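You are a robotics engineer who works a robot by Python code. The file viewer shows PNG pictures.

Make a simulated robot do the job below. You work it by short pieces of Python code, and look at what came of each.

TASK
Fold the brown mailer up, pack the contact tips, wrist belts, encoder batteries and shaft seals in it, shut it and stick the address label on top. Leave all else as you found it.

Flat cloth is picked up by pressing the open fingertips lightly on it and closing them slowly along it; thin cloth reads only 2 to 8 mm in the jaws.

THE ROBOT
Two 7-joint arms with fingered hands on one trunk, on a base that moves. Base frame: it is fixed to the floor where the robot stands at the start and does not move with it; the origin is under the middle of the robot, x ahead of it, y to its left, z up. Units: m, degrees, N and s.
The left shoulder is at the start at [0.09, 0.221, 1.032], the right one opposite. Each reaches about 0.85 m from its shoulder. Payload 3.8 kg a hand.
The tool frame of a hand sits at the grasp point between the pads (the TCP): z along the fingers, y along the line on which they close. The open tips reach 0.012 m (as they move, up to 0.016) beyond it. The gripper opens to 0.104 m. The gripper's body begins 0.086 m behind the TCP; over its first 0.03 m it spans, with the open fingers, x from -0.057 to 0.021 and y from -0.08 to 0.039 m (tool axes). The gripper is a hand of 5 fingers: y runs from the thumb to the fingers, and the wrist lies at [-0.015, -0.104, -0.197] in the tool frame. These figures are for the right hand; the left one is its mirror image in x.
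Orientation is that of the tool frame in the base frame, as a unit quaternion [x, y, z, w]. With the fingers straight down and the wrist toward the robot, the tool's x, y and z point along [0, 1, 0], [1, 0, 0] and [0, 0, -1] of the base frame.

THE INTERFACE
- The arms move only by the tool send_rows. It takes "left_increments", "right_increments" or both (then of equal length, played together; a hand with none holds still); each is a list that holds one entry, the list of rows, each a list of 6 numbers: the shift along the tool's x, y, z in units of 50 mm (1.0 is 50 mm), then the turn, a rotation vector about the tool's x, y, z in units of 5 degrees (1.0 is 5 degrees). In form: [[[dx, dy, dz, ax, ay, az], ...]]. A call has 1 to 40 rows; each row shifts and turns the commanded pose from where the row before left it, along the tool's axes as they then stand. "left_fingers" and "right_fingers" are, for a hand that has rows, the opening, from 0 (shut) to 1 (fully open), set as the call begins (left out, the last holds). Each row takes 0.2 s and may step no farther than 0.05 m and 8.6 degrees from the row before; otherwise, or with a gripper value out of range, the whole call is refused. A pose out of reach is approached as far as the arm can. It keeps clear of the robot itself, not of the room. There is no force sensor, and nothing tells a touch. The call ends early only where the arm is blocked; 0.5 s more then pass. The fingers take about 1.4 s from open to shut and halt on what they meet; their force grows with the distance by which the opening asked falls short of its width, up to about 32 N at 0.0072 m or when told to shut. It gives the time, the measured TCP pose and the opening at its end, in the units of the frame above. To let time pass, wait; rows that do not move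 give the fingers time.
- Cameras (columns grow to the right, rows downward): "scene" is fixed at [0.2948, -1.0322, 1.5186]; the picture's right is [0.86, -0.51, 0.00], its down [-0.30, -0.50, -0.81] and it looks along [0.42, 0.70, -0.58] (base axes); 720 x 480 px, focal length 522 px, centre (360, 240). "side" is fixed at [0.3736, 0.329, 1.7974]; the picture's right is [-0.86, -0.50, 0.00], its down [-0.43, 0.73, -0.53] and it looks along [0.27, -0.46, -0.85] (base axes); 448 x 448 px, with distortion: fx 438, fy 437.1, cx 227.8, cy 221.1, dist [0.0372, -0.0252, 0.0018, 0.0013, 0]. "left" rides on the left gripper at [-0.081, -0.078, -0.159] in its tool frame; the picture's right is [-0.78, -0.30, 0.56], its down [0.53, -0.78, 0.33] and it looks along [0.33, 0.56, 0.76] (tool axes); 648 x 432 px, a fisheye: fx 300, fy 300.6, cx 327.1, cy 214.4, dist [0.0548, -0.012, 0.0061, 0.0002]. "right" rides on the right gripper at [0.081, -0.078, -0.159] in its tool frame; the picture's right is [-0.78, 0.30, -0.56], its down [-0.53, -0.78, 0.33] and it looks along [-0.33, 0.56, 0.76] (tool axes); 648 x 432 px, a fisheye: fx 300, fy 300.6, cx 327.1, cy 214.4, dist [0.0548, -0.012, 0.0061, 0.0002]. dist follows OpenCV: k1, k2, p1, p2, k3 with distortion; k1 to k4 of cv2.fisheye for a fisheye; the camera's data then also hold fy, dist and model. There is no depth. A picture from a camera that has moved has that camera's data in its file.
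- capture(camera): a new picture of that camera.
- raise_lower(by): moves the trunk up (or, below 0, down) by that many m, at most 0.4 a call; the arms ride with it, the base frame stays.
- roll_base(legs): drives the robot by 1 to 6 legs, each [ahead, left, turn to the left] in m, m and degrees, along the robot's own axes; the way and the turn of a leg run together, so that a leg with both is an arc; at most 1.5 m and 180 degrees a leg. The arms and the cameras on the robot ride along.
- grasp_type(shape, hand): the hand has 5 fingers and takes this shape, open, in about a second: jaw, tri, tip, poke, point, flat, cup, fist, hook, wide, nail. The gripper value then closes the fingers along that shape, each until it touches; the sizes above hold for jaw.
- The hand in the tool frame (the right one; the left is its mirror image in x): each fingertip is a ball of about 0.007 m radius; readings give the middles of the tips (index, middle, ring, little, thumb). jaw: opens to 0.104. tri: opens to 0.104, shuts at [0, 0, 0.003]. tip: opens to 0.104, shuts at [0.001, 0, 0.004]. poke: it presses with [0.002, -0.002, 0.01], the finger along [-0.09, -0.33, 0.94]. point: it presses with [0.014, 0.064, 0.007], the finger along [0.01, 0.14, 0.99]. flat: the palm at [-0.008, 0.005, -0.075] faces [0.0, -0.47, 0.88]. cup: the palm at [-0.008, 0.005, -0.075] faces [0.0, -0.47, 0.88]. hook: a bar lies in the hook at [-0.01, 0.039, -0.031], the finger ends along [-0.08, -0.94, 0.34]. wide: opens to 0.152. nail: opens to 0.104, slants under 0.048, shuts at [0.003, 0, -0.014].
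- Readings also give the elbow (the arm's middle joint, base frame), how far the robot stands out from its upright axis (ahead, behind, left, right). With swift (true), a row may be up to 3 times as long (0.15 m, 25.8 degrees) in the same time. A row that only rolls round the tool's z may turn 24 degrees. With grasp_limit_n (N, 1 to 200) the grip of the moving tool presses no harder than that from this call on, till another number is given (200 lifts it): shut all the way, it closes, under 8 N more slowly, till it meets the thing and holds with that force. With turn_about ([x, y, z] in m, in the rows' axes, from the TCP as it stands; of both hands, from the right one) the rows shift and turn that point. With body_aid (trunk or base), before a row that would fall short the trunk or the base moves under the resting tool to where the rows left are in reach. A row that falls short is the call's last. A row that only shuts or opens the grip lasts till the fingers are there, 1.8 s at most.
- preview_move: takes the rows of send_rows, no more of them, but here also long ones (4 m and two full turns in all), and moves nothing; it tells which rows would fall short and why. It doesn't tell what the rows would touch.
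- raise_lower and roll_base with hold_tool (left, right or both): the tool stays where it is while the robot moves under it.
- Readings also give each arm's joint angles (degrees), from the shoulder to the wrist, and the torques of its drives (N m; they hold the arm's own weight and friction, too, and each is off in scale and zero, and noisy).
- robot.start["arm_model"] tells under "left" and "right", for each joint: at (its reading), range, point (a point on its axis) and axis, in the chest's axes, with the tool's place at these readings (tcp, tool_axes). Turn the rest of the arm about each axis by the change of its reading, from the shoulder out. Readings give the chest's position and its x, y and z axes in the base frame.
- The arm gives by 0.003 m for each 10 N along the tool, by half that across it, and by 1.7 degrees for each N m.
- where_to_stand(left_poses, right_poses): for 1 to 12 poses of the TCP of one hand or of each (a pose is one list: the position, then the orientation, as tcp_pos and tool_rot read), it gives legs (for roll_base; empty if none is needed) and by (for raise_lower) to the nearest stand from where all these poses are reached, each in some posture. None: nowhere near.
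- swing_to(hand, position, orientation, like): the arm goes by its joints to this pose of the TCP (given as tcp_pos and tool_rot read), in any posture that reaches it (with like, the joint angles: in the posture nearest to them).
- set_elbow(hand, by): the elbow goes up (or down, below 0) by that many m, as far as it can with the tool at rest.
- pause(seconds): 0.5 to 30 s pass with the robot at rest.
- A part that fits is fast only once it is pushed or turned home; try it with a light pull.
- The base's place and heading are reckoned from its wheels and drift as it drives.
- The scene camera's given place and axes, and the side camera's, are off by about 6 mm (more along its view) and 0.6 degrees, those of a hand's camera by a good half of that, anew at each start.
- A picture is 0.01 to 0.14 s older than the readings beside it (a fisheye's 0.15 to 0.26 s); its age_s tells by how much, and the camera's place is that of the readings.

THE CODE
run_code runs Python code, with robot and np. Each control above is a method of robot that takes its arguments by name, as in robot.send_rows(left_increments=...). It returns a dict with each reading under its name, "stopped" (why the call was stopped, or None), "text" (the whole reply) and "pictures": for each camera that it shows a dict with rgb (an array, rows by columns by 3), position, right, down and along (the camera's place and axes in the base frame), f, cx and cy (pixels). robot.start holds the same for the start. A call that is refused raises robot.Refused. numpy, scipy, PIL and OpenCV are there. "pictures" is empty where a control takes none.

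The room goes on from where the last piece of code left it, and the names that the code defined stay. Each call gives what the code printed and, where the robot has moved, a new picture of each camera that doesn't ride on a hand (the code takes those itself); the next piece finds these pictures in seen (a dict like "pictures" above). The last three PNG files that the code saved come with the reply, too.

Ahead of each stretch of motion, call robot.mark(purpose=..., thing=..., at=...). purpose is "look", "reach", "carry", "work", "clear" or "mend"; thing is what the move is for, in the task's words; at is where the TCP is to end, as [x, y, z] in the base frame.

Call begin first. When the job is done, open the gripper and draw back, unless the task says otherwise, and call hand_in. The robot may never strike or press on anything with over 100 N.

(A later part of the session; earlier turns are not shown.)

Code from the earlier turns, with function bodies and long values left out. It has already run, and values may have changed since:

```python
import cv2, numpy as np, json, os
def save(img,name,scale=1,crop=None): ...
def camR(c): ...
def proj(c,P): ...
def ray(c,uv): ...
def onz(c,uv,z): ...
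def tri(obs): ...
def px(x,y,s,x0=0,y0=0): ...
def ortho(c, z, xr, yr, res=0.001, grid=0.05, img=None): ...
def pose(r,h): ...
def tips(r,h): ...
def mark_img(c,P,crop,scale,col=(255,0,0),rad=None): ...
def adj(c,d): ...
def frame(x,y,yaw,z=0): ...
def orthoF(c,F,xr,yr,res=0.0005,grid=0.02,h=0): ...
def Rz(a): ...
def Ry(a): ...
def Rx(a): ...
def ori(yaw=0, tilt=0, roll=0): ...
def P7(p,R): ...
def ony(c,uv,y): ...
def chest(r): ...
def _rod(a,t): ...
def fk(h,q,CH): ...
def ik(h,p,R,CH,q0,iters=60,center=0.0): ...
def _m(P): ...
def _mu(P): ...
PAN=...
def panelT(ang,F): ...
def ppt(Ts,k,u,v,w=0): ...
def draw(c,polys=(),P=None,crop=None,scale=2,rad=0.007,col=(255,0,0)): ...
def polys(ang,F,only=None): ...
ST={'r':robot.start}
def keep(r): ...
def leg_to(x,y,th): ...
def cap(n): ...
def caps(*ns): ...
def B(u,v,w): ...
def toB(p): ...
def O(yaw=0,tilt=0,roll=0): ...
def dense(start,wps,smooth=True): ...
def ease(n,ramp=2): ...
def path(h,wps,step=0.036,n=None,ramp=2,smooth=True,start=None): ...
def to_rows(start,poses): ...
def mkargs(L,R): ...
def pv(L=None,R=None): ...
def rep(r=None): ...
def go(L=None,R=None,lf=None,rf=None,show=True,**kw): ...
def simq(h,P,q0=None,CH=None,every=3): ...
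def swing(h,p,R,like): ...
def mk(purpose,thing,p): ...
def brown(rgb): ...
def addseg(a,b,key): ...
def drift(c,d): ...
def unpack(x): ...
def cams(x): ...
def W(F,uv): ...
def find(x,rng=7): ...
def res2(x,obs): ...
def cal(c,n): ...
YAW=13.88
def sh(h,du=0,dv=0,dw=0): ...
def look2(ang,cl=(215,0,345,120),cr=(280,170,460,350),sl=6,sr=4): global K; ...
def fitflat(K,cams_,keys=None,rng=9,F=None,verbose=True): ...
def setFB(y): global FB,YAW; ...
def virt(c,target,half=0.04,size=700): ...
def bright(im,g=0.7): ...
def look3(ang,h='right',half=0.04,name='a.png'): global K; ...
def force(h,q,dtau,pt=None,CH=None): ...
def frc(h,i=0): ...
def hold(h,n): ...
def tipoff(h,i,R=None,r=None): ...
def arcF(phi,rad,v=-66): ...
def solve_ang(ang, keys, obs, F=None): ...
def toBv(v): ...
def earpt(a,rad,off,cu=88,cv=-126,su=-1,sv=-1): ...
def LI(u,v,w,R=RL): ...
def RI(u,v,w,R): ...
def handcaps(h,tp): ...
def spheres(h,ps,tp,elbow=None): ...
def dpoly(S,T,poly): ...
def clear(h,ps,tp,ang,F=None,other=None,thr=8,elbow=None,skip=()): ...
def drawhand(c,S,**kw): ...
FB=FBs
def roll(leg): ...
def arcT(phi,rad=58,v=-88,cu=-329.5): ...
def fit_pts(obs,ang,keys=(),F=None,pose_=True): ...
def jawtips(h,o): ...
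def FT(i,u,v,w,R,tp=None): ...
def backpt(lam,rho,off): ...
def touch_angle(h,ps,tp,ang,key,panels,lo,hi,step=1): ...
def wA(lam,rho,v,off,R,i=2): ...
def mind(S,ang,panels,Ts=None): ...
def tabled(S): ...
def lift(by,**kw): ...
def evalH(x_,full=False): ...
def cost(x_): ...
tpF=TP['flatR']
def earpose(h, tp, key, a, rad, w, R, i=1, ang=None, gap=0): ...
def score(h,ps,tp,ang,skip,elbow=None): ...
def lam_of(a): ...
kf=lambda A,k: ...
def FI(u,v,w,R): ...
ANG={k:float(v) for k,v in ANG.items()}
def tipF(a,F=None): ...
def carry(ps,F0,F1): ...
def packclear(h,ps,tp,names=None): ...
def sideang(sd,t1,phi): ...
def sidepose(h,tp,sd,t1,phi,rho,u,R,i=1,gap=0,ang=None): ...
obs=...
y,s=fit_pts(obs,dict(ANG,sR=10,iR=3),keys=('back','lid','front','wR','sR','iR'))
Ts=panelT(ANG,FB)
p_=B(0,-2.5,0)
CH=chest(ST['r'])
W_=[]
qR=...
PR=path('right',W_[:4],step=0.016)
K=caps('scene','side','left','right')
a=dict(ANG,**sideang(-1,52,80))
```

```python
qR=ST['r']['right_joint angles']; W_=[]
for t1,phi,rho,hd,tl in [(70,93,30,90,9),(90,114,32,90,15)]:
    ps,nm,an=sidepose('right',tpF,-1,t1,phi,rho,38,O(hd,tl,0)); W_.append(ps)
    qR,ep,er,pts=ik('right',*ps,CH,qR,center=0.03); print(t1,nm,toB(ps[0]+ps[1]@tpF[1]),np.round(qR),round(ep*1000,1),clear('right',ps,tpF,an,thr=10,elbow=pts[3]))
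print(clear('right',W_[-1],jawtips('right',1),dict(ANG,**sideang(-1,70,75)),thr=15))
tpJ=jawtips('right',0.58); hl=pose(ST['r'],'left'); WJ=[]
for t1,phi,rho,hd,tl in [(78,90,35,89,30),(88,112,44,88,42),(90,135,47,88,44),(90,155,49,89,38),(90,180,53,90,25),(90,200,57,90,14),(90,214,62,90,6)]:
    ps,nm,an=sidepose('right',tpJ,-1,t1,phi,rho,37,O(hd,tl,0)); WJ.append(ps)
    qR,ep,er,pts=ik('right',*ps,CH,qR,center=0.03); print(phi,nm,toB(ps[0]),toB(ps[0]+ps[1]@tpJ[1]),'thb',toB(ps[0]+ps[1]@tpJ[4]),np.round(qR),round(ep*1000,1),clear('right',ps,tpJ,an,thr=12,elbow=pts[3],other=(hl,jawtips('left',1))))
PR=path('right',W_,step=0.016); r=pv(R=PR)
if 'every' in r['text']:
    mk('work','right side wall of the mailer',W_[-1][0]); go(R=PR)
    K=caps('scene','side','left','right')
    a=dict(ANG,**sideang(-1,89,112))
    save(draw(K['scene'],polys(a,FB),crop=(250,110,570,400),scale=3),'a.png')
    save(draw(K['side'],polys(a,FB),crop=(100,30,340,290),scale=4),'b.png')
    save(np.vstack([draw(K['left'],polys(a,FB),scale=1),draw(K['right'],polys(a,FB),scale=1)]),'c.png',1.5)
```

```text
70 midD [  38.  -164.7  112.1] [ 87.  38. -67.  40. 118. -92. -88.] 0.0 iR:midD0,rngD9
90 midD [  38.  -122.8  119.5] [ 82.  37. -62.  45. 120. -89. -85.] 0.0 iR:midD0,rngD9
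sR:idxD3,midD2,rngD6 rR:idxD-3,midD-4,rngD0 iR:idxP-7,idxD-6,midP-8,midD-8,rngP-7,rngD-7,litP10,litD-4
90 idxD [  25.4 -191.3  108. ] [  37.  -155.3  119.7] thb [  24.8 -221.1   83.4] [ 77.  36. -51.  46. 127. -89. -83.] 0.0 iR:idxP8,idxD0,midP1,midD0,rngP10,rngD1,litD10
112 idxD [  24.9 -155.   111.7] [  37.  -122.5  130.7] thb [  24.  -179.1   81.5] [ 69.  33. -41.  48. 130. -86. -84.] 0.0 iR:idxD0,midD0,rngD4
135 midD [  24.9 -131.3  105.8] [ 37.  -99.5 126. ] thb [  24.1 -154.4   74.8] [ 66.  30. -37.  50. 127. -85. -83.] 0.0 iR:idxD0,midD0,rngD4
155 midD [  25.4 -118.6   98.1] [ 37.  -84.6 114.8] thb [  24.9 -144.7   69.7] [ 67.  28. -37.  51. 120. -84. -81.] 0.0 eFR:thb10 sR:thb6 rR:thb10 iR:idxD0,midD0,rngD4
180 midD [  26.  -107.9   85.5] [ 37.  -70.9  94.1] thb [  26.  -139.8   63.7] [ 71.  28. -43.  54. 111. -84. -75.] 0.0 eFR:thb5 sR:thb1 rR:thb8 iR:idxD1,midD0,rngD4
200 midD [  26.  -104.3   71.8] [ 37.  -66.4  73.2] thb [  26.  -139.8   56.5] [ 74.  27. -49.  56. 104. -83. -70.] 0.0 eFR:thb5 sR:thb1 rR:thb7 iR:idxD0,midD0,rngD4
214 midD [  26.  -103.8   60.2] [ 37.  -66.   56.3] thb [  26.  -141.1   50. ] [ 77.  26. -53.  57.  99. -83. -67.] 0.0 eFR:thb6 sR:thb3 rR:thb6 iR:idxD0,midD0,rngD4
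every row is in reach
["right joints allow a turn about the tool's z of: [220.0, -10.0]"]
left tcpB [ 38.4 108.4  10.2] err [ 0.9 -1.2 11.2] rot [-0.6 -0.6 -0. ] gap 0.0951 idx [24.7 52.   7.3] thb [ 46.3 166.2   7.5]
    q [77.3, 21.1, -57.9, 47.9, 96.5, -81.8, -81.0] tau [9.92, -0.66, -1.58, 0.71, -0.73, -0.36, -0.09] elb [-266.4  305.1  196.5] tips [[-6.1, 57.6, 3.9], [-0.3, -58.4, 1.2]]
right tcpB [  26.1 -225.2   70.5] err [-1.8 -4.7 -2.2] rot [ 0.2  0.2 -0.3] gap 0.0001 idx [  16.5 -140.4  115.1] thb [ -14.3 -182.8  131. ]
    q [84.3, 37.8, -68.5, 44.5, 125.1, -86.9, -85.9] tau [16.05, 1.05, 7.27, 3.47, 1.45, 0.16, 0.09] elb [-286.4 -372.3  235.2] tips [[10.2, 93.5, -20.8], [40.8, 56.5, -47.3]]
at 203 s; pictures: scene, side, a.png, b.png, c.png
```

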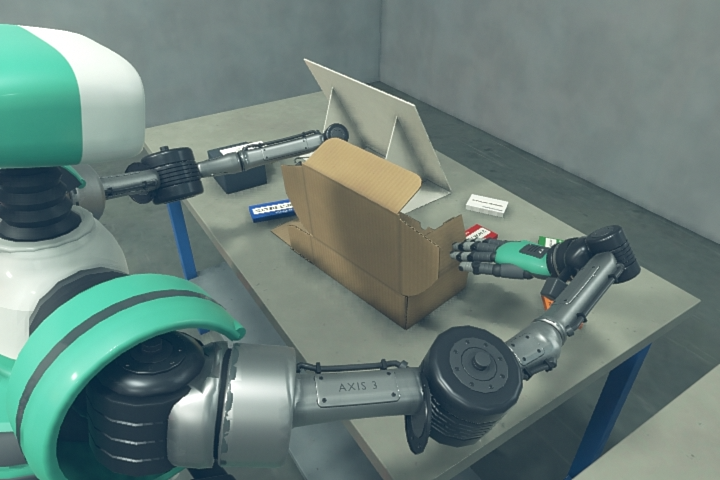

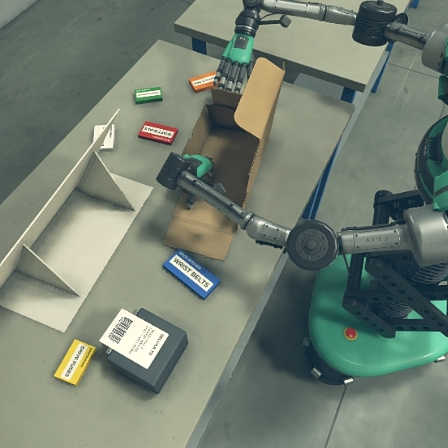

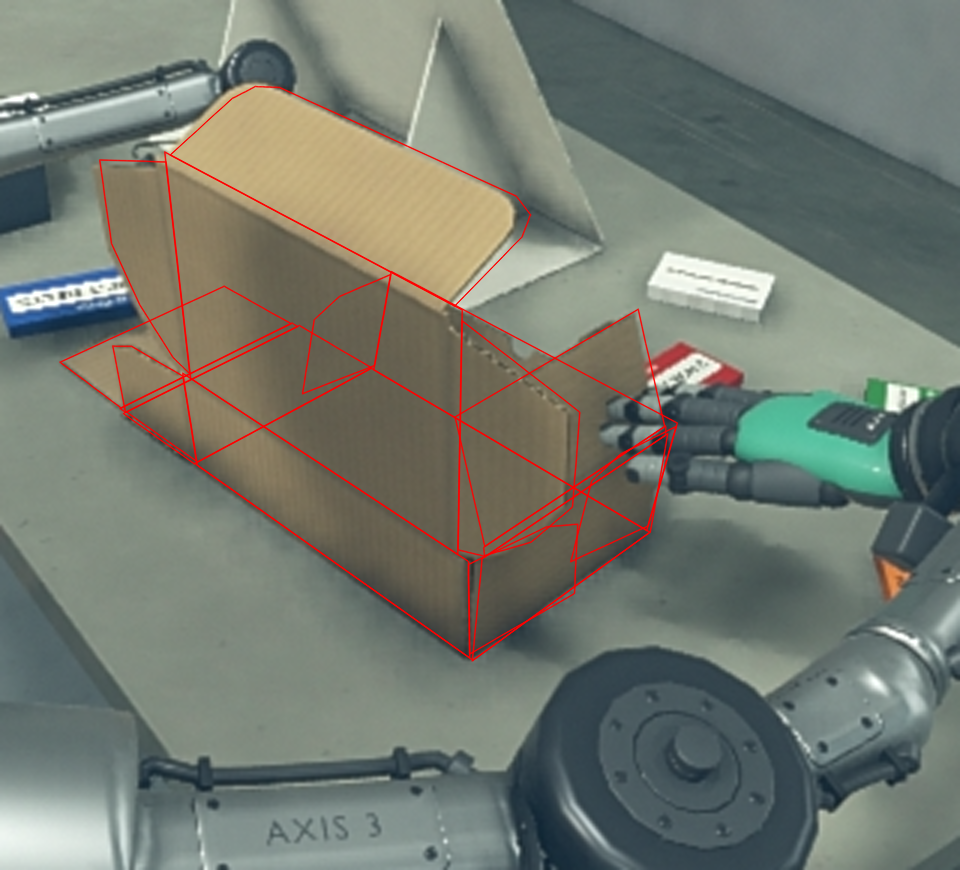

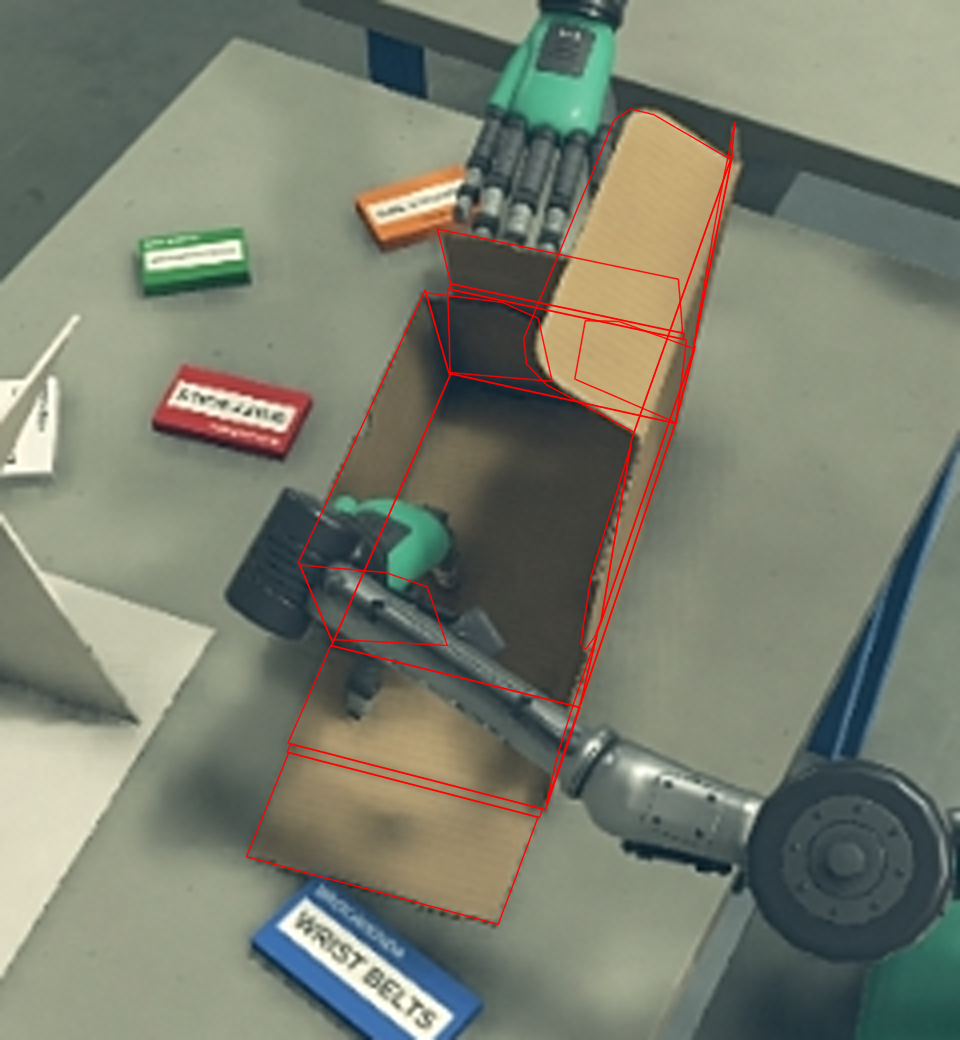

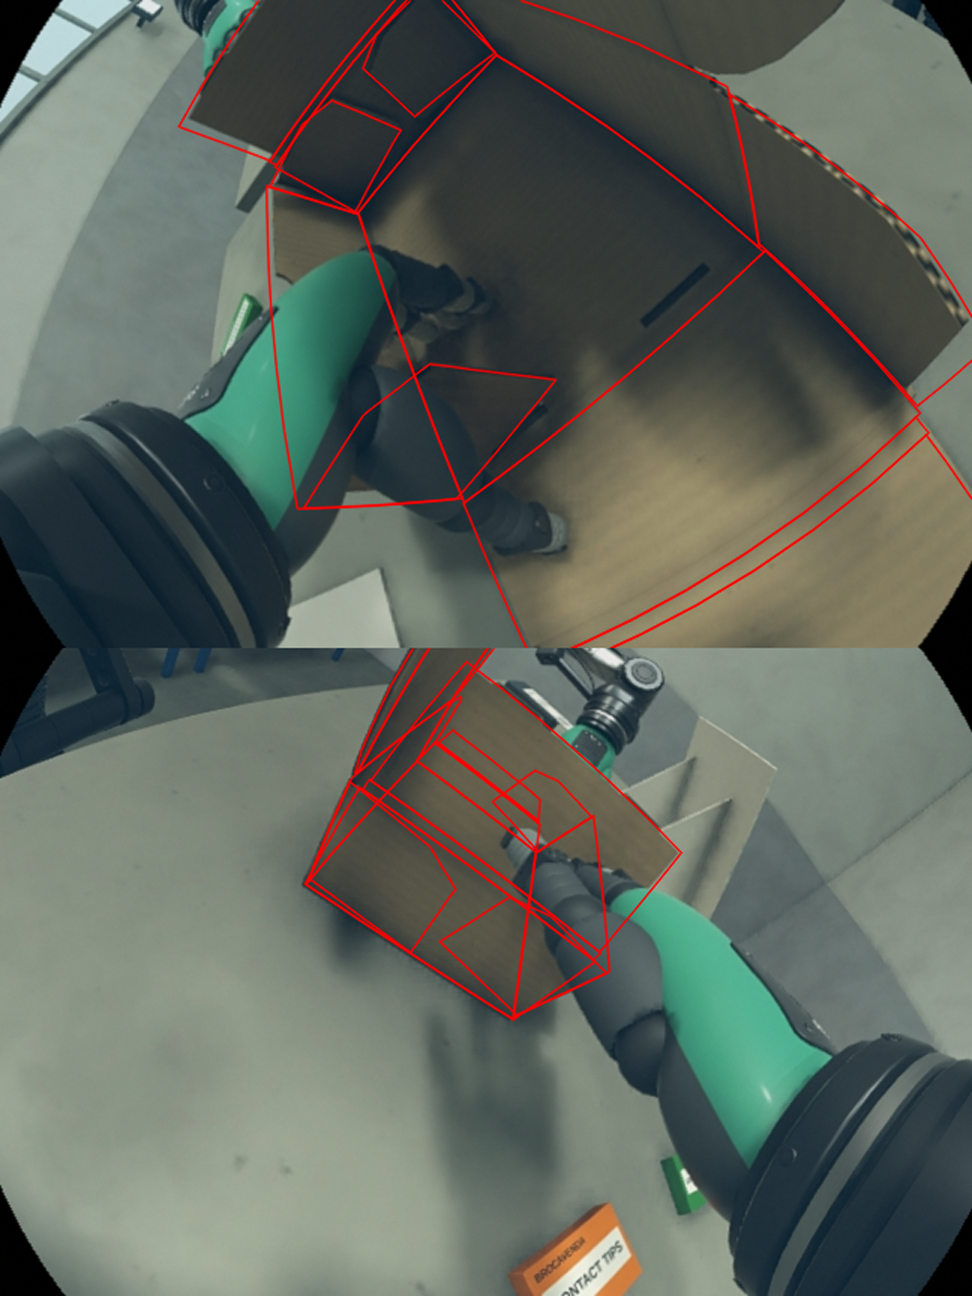

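```python
def shp(ps,du=0,dv=0,dw=0): return (ps[0]+FB[:3,:3]@np.array([du,dv,dw])/1000,ps[1])
WJ2=[shp(ps,0,dv) for ps,dv in zip(WJ,[0,1,2,3,3,3,4])]
PR=path('right',WJ2[:6],step=0.02); print(len(PR)); r=pv(R=PR)
if 'every' in r['text']:
    mk('work','right side wall of the mailer (roll over)',WJ2[5][0])
    r=keep(robot.grasp_type(shape='jaw',hand='right')); rep(r)
    go(R=PR,rf=0.58)
    K=caps('scene','side','left','right')
    a=dict(ANG,**sideang(-1,89,200))
    save(draw(K['scene'],polys(a,FB),crop=(250,110,570,400),scale=3),'a.png')
    save(draw(K['side'],polys(a,FB),crop=(100,30,340,290),scale=4),'b.png')
    save(np.vstack([draw(K['left'],polys(a,FB),scale=1),draw(K['right'],polys(a,FB),scale=1)]),'c.png',1.5)
```

```text
19
every row is in reach
left tcpB [ 38.2 108.7  10.1] err [ 0.7 -0.8 11.1] rot [-0.6 -0.7 -0.1] gap 0.0932 idx [24.3 52.4  7.2] thb [ 46.2 166.5   7.4]
    q [77.4, 20.9, -58.0, 47.6, 96.4, -82.0, -81.1] tau [10.34, -0.12, -0.8, 0.6, -0.61, 0.22, -0.15] elb [-266.5  307.2  198.5] tips [[-6.1, 57.6, 3.9], [-0.3, -58.4, 1.2]]
right tcpB [  25.6 -223.8   70. ] err [-2.3 -3.3 -2.7] rot [ 0.1  0.2 -0.2] gap 0.1 idx [  20.1 -166.2   82. ] thb [  15.7 -271.    53.3]
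    q [84.4, 37.8, -68.5, 44.5, 125.0, -86.9, -85.9] tau [16.89, 1.3, 6.64, 2.84, 1.04, 0.12, 0.13] elb [-287.5 -376.5  234.1] tips [[5.8, 58.7, 3.4], [9.7, -50.0, 3.9]]
["right joints allow a turn about the tool's z of: [210.0, -20.0]"]
left tcpB [ 38.5 108.1  10.7] err [ 1.1 -1.4 11.7] rot [-0.3 -0.7 -0.2] gap 0.0928 idx [24.6 51.8  7.6] thb [ 46.7 165.9   8.2]
    q [77.5, 20.8, -58.1, 47.5, 96.3, -81.9, -81.1] tau [10.81, 0.13, -0.81, 0.51, -0.63, -0.22, 0.01] elb [-260.4  307.8  198.1] tips [[-6.1, 57.6, 3.9], [-0.3, -58.4, 1.2]]
right tcpB [  25.4 -103.9   73.8] err [-0.6 -2.6  2. ] rot [ 0.5 -0.4 -0.2] gap 0.0617 idx [ 19.  -67.   79.2] thb [  25.4 -139.4   61.2]
    q [82.0, 31.9, -66.8, 56.9, 119.1, -75.7, -72.7] tau [13.56, 1.43, 5.37, 3.06, 0.2, 0.09, 0.08] elb [-274.3 -349.2  222.1] tips [[6.5, 37.1, 4.0], [0.0, -37.5, 3.3]]
at 211 s; pictures: scene, side, a.png, b.png, c.png
```

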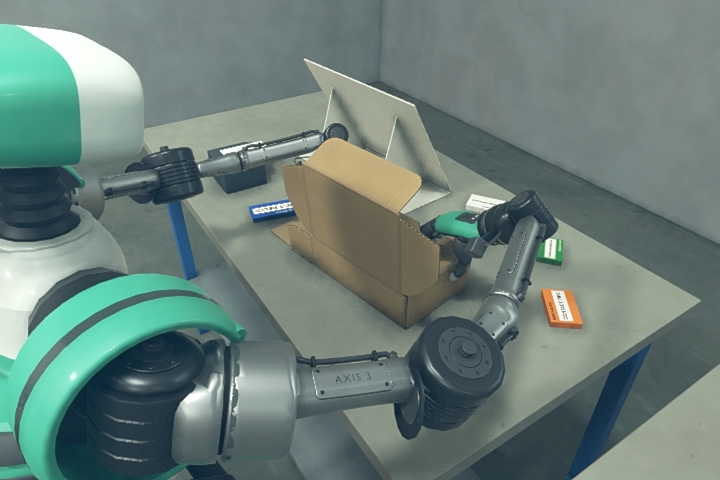

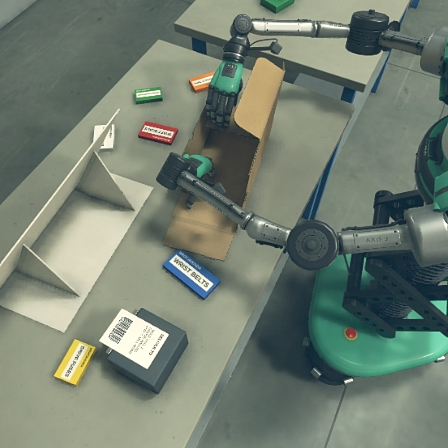

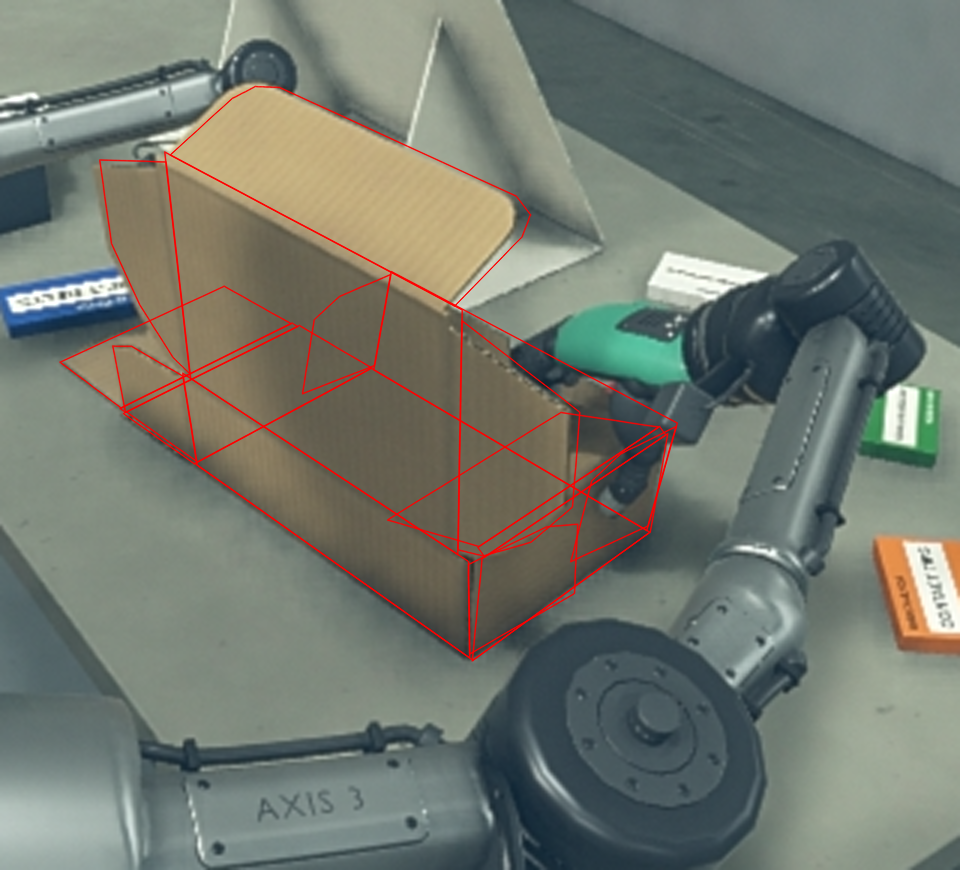

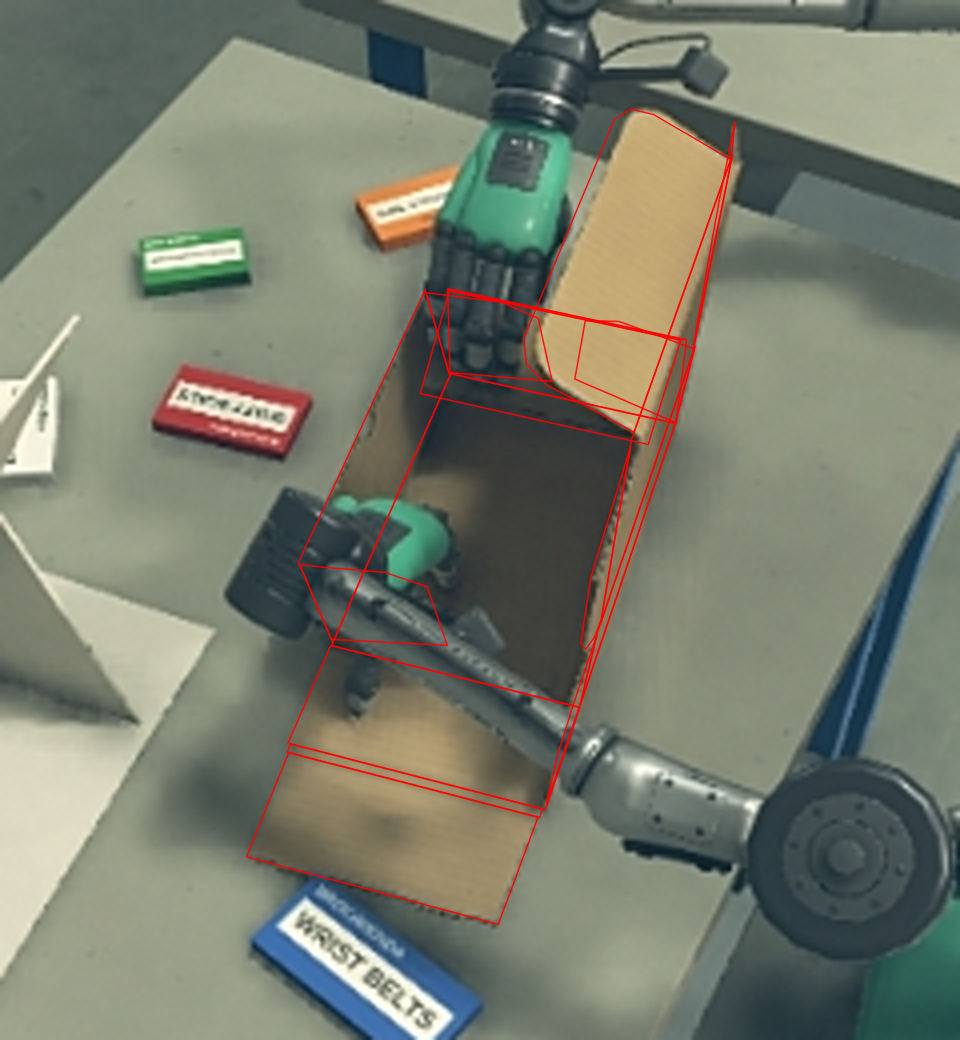

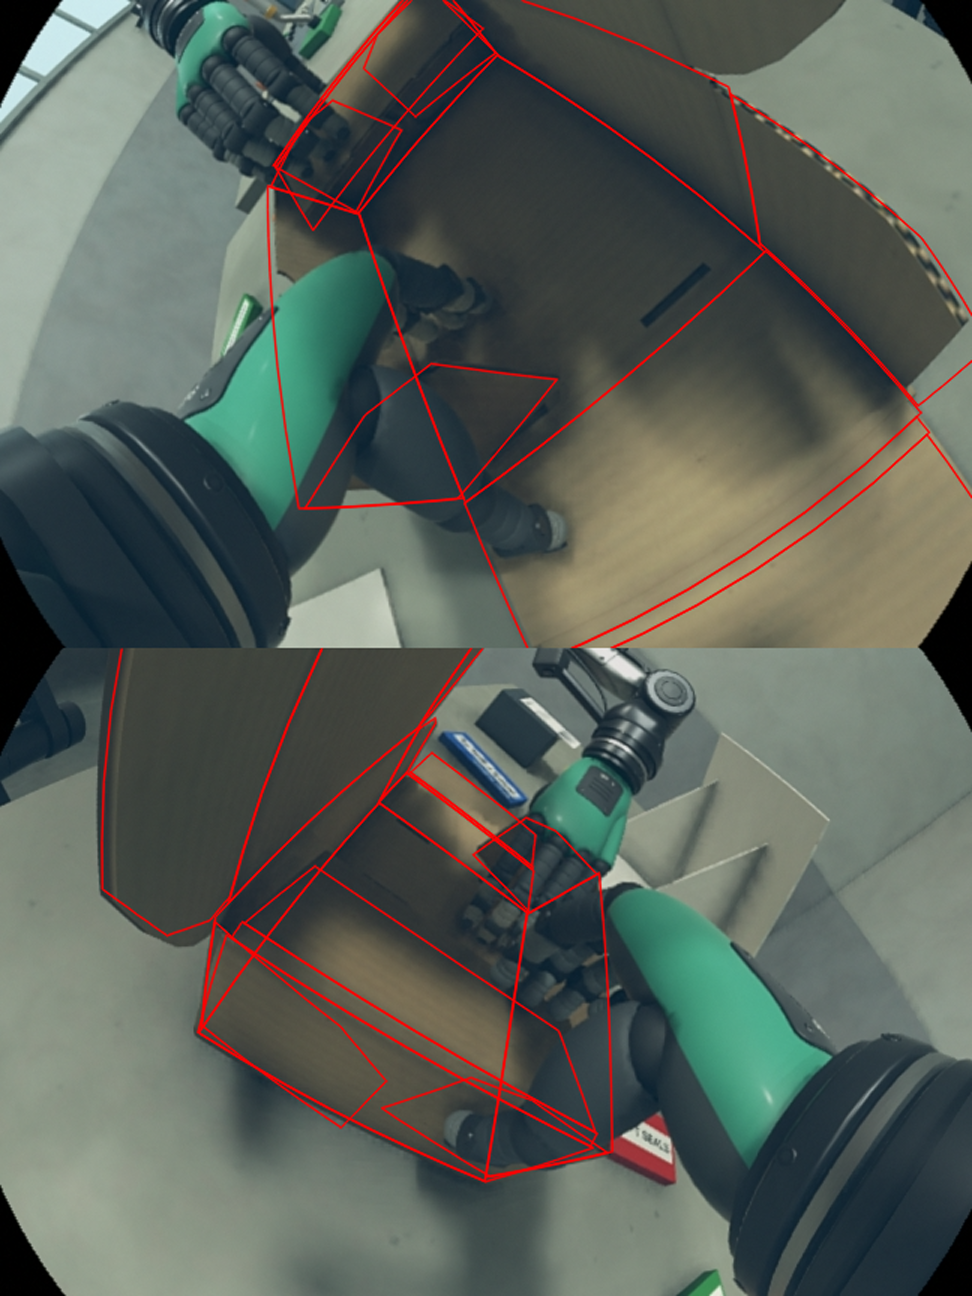

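```python
def gam(im,g=0.55): return (255*(im/255.)**g).astype(np.uint8)
v=virt(K['left'],B(20,-110,60),0.11,900); save(gam(v['rgb']),'a.png')
v=virt(K['right'],B(10,-110,70),0.13,900); save(gam(v['rgb']),'b.png')
v=virt(K['scene'],B(30,-128,60),0.11,800); save(gam(v['rgb'],0.7),'c.png')
```

```text
at 211 s; pictures: a.png, b.png, c.png
```

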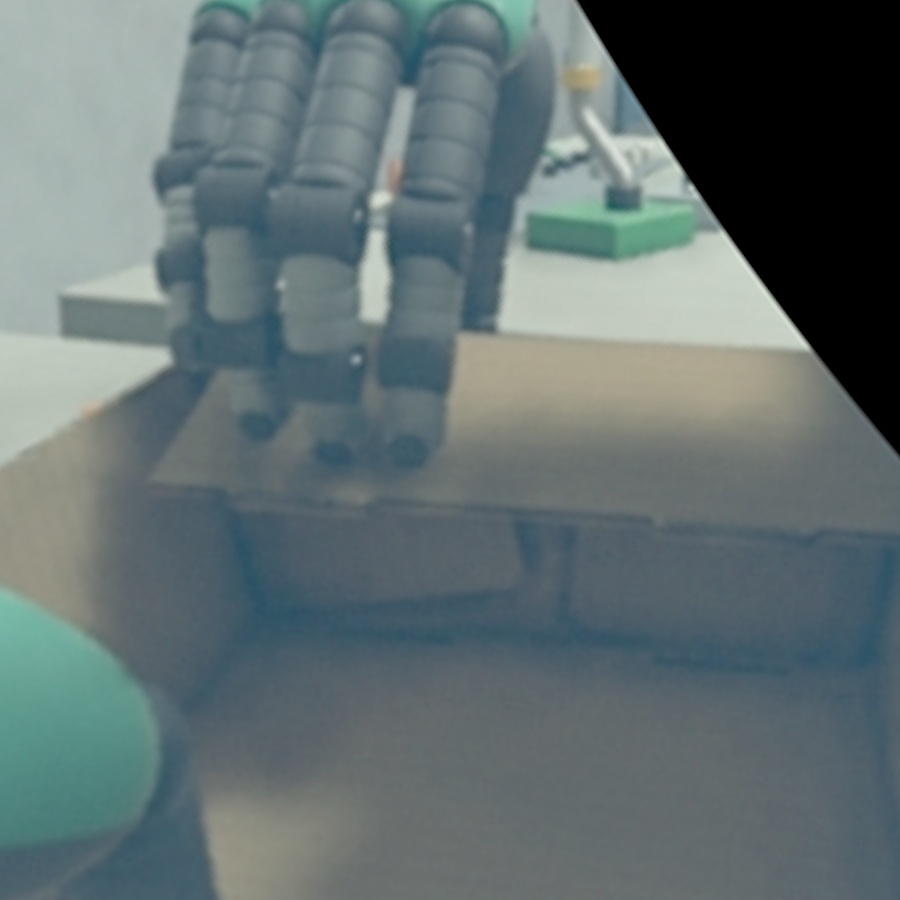

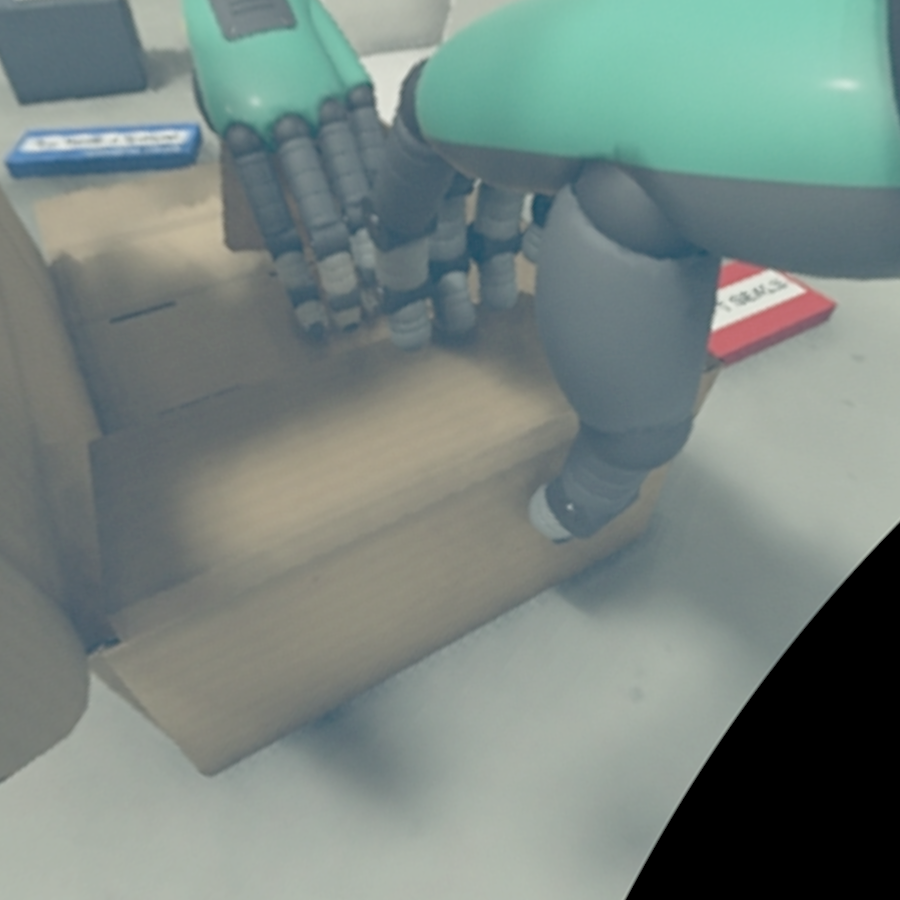

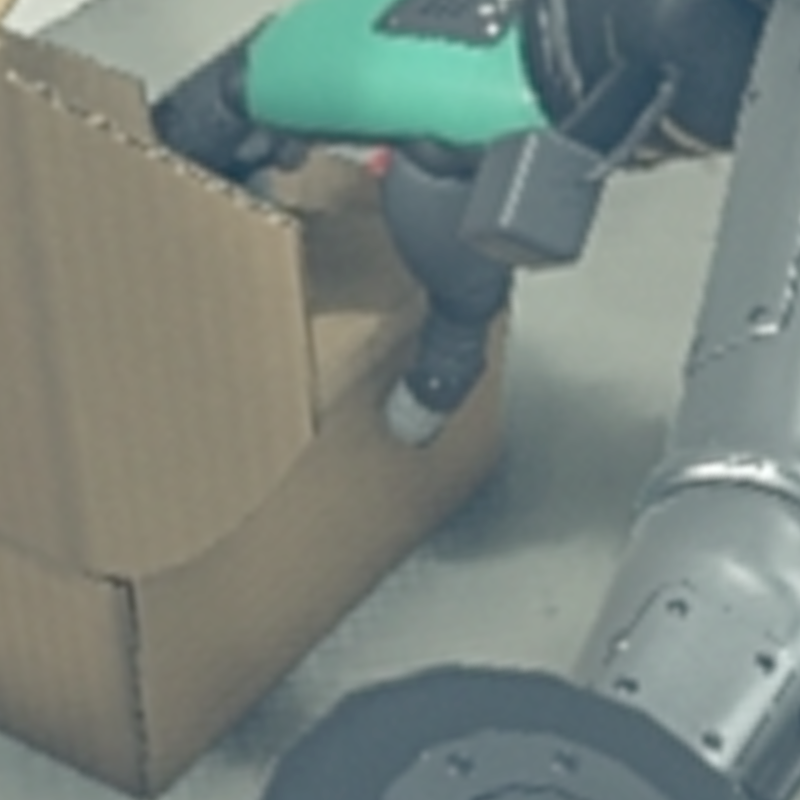

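```python
A_=(B(26,-108,58),O(90,3,0))
PA=path('right',[A_],n=3)
E_=(B(26,-125,34),O(90,0,0))
PB=[(B(26,-116,51),O(90,2,0)),(B(26,-123,43),O(90,1,0)),(B(26,-125,37),O(90,0,0)),E_,E_]
mk('work','right side wall of the mailer (lock it)',E_[0]); go(R=PA,show=False); go(R=PB,rf=0.0,grasp_limit_n=14)
K=caps('scene','side','left','right')
v=virt(K['left'],B(20,-110,50),0.11,800); save(gam(v['rgb']),'a.png')
v=virt(K['right'],B(0,-120,60),0.13,800); save(gam(v['rgb']),'b.png')
a=dict(ANG,**sideang(-1,90,270))
save(draw(K['side'],polys(a,FB),crop=(100,30,340,290),scale=4),'c.png')
```

```text
["right joints allow a turn about the tool's z of: [200.0, -20.0]"]
STOPPED: stopped in row 5 (right hand): the arm was blocked; the commanded pose is now the measured one
["right joints allow a turn about the tool's z of: [210.0, -30.0]", 'stopped in row 5 (right hand): the arm was blocked; the commanded pose is now the measured one']
left tcpB [ 40.3 106.5  10.2] err [ 2.9 -3.  11.2] rot [-0.  -1.  -0.5] gap 0.0929 idx [26.2 50.3  6.7] thb [ 45.1 163.8   7.6]
    q [77.7, 20.6, -58.1, 47.7, 96.0, -81.9, -81.0] tau [15.3, 1.6, 1.5, 0.6, -0.39, 0.19, -0.14] elb [-264.7  305.6  199.6] tips [[-6.1, 57.6, 3.9], [-3.8, -57.4, 1.4]]
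right tcpB [  29.2 -113.1   69.3] err [0. 0. 0.] rot [0. 0. 0.] gap 0.0606 idx [ 22.2 -76.3  69.8] thb [  29.8 -149.9   61.9]
    q [85.5, 31.6, -70.7, 57.8, 114.2, -76.4, -70.6] tau [12.52, 4.33, 3.81, -0.16, -1.44, -0.09, -0.02] elb [-267.8 -347.5  232.2] tips [[6.7, 36.7, 3.7], [-0.1, -37.4, 2.9]]
at 214 s; pictures: scene, side, a.png, b.png, c.png
```

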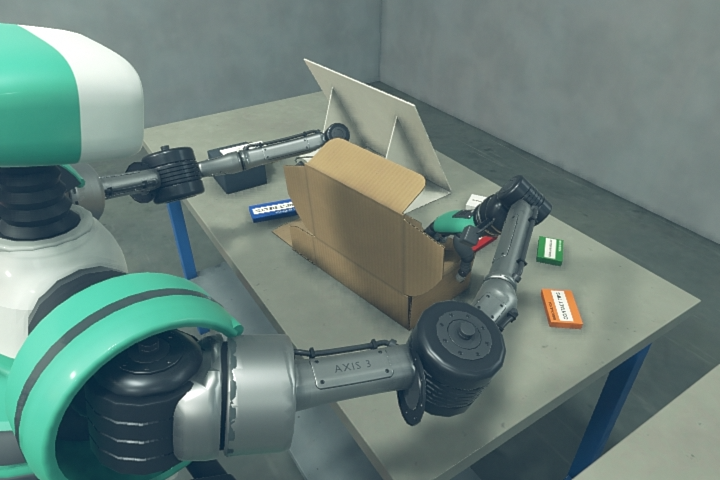

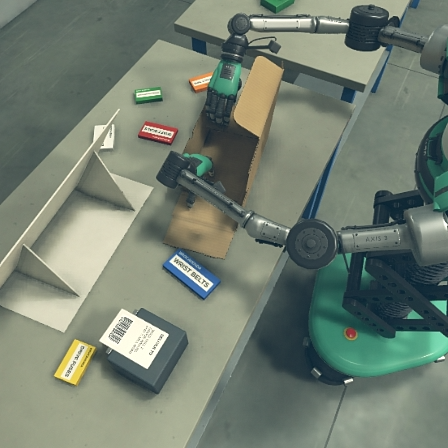

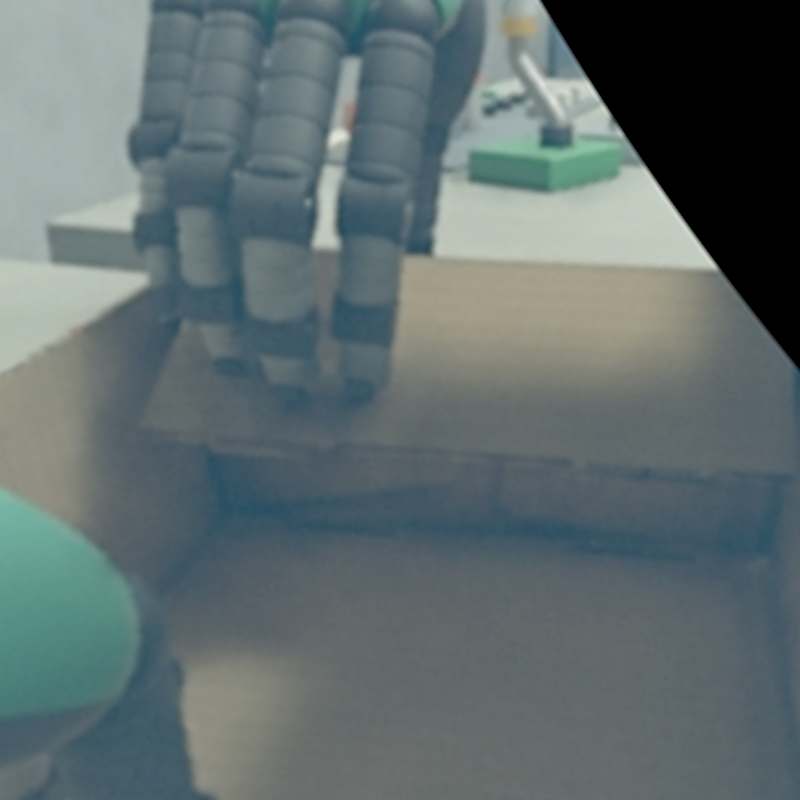

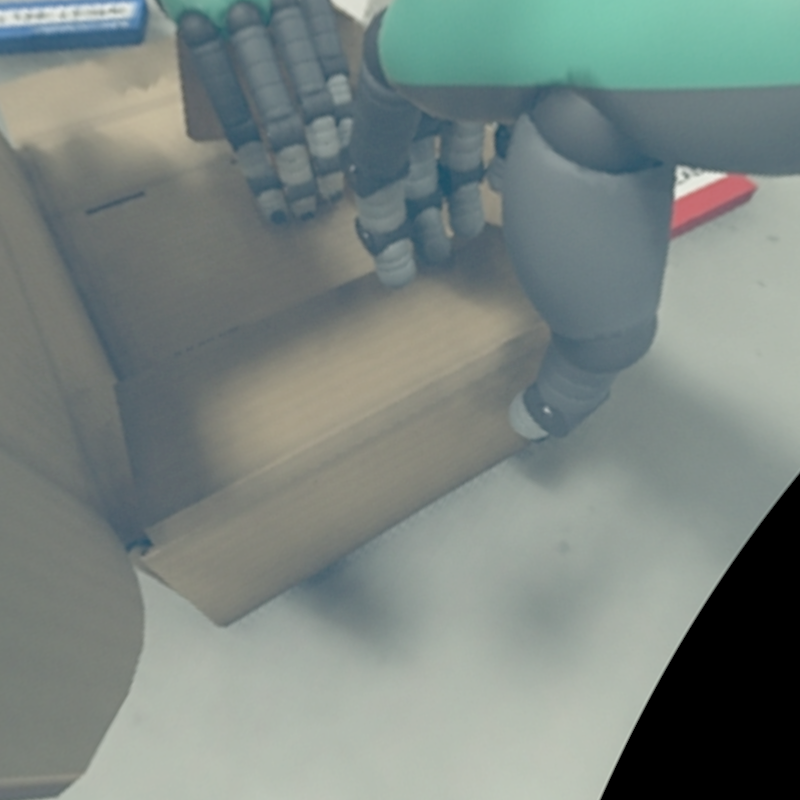

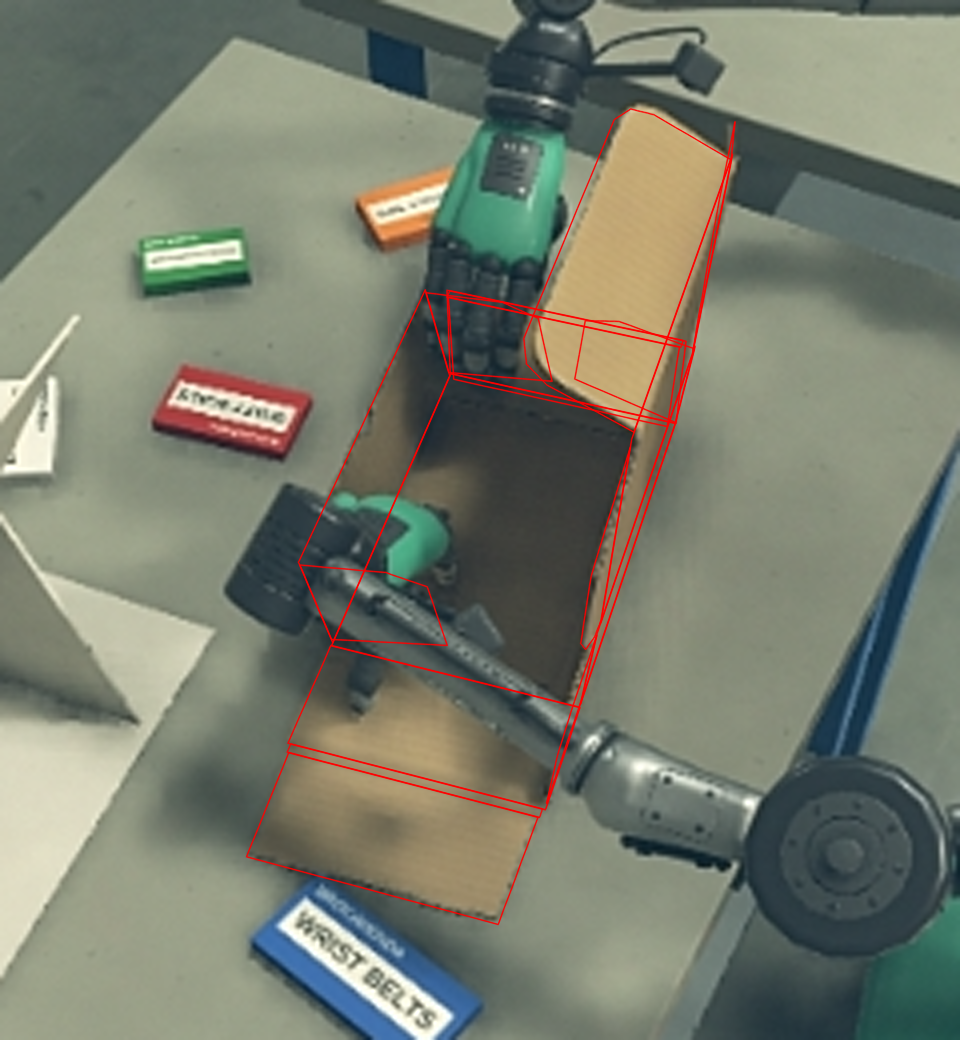

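```python
def frontF(a):
    # frame of the front wall turned in by a degrees about its crease
    R=_rod(np.array([0,-1.,0]),np.radians(a)); h=np.array([.0845,0,0]); M=np.eye(4); M[:3,:3]=R; M[:3,3]=h-R@h; return FB@M
qL=ST['r']['left_joint angles']; CH=chest(ST['r'])
for rl in (-8,8):
    pin=(B(39,123,52),O(-97,3,rl))
    for a in (0,13):
        ps=carry(pin,FB,frontF(a)); q_,ep,er,pts=ik('left',*ps,CH,qL,center=0.03)
        print(rl,a,toB(ps[0]),toBv(ps[1][:,2]) ,np.round(q_),round(ep*1000,1),clear('left',ps,jawtips('left',0.03),dict(ANG,front=78.7+a),thr=25,elbow=pts[3]))
```

```text
-8 0 [ 39. 123.  52.] [-144.3246  -35.0082 -988.9109] [ 91.   6. -58.  13.  98. -97. -87.] 2.4 front:rngD22,litP12,litD8 eFL:idxP18,idxD-2,midD2,rngD6,litP20,litD10,thbB21,thb1
-8 13 [ 28.5 123.   40.4] [  81.831   -35.0082 -996.0312] [ 77.  27. -57.  57.  97. -83. -76.] 0.0 front:rngD22,litP12,litD8 eFL:idxP18,idxD-2,midD2,rngD6,litP20,litD10,thbB21,thb1
8 0 [ 39. 123.  52.] [ 131.5683  -68.8835 -988.9109] [ 78.  27. -56.  57.  98. -82. -78.] 0.0 front:rngD23,litD13 eFL:idxP16,idxD-1,midD2,rngD6,litP24,litD9,thbB23,thb1
8 13 [ 28.5 123.   40.4] [ 350.6527  -68.8835 -933.9688] [ 69.  37. -54.  77.  93. -69. -77.] 0.0 front:rngD23,litD13 eFL:idxP16,idxD-1,midD2,rngD6,litP24,litD9,thbB23,thb1 wL:cam17
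at 214 s; pictures: none, as the robot has not moved
```

```python
pin=(B(39,123,52),O(-95,3,-2))
for a in (0,13): print(clear('left',carry(pin,FB,frontF(a)),jawtips('left',0.03),dict(ANG,front=78.7+a),thr=30))
U_=(B(27,-102,77),O(90,11,0))
PL=path('left',[sh('left',0,0,24),pin],n=6); PR=path('right',[U_],n=4); PR+=[U_]*2
mk('mend','front wall of the mailer (draw it upright)',pin[0]); go(PL,PR,rf=0.58,grasp_limit_n=25)
K=caps('scene','side','left','right')
a=dict(ANG,**sideang(-1,90,192))
save(draw(K['side'],polys(a,FB),crop=(100,30,340,290),scale=4),'b.png')
save(np.vstack([draw(K['left'],polys(a,FB),scale=1),draw(K['right'],polys(a,FB),scale=1)]),'c.png',1.5)
```

```text
front:rngP28,rngD22,litP18,litD9 eFL:idxP18,idxD-1,midP28,midD1,rngP26,rngD5,litP20,litD9,thbB21,thb1
base:idxD28,thb29 front:rngP28,rngD22,litP18,litD9 eFL:idxP18,idxD-1,midP28,midD1,rngP26,rngD5,litP20,litD9,thbB21,thb1 wL:cam17 sL:thb29
["left joints allow a turn about the tool's z of: [0.0, -190.0]", "right joints allow a turn about the tool's z of: [210.0, -30.0]"]
left tcpB [ 41.6 122.   59.8] err [ 2.6 -1.   7.8] rot [ 0.  -0.9 -0.3] gap 0.0981 idx [30.1 65.1 59. ] thb [ 46.8 180.6  55. ]
    q [83.6, 18.1, -55.9, 39.0, 97.8, -90.0, -78.0] tau [19.99, 0.76, 2.79, 2.39, 0.59, 0.12, -0.03] elb [-254.3  291.5  231.1] tips [[-6.1, 57.6, 3.9], [-0.1, -59.0, 1.8]]
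right tcpB [  26.2 -106.    72.9] err [-0.8 -4.  -4.1] rot [-2.1  0.2 -0.2] gap 0.0606 idx [ 19.7 -69.1  74.9] thb [  26.5 -142.6   63.3]
    q [84.7, 30.9, -69.6, 57.1, 115.5, -76.7, -69.4] tau [16.21, 1.44, 7.76, 3.15, 0.91, 0.31, 0.17] elb [-270.4 -343.   232.5] tips [[6.7, 36.7, 3.7], [-0.4, -37.7, 3.8]]
at 217 s; pictures: scene, side, b.png, c.png
```

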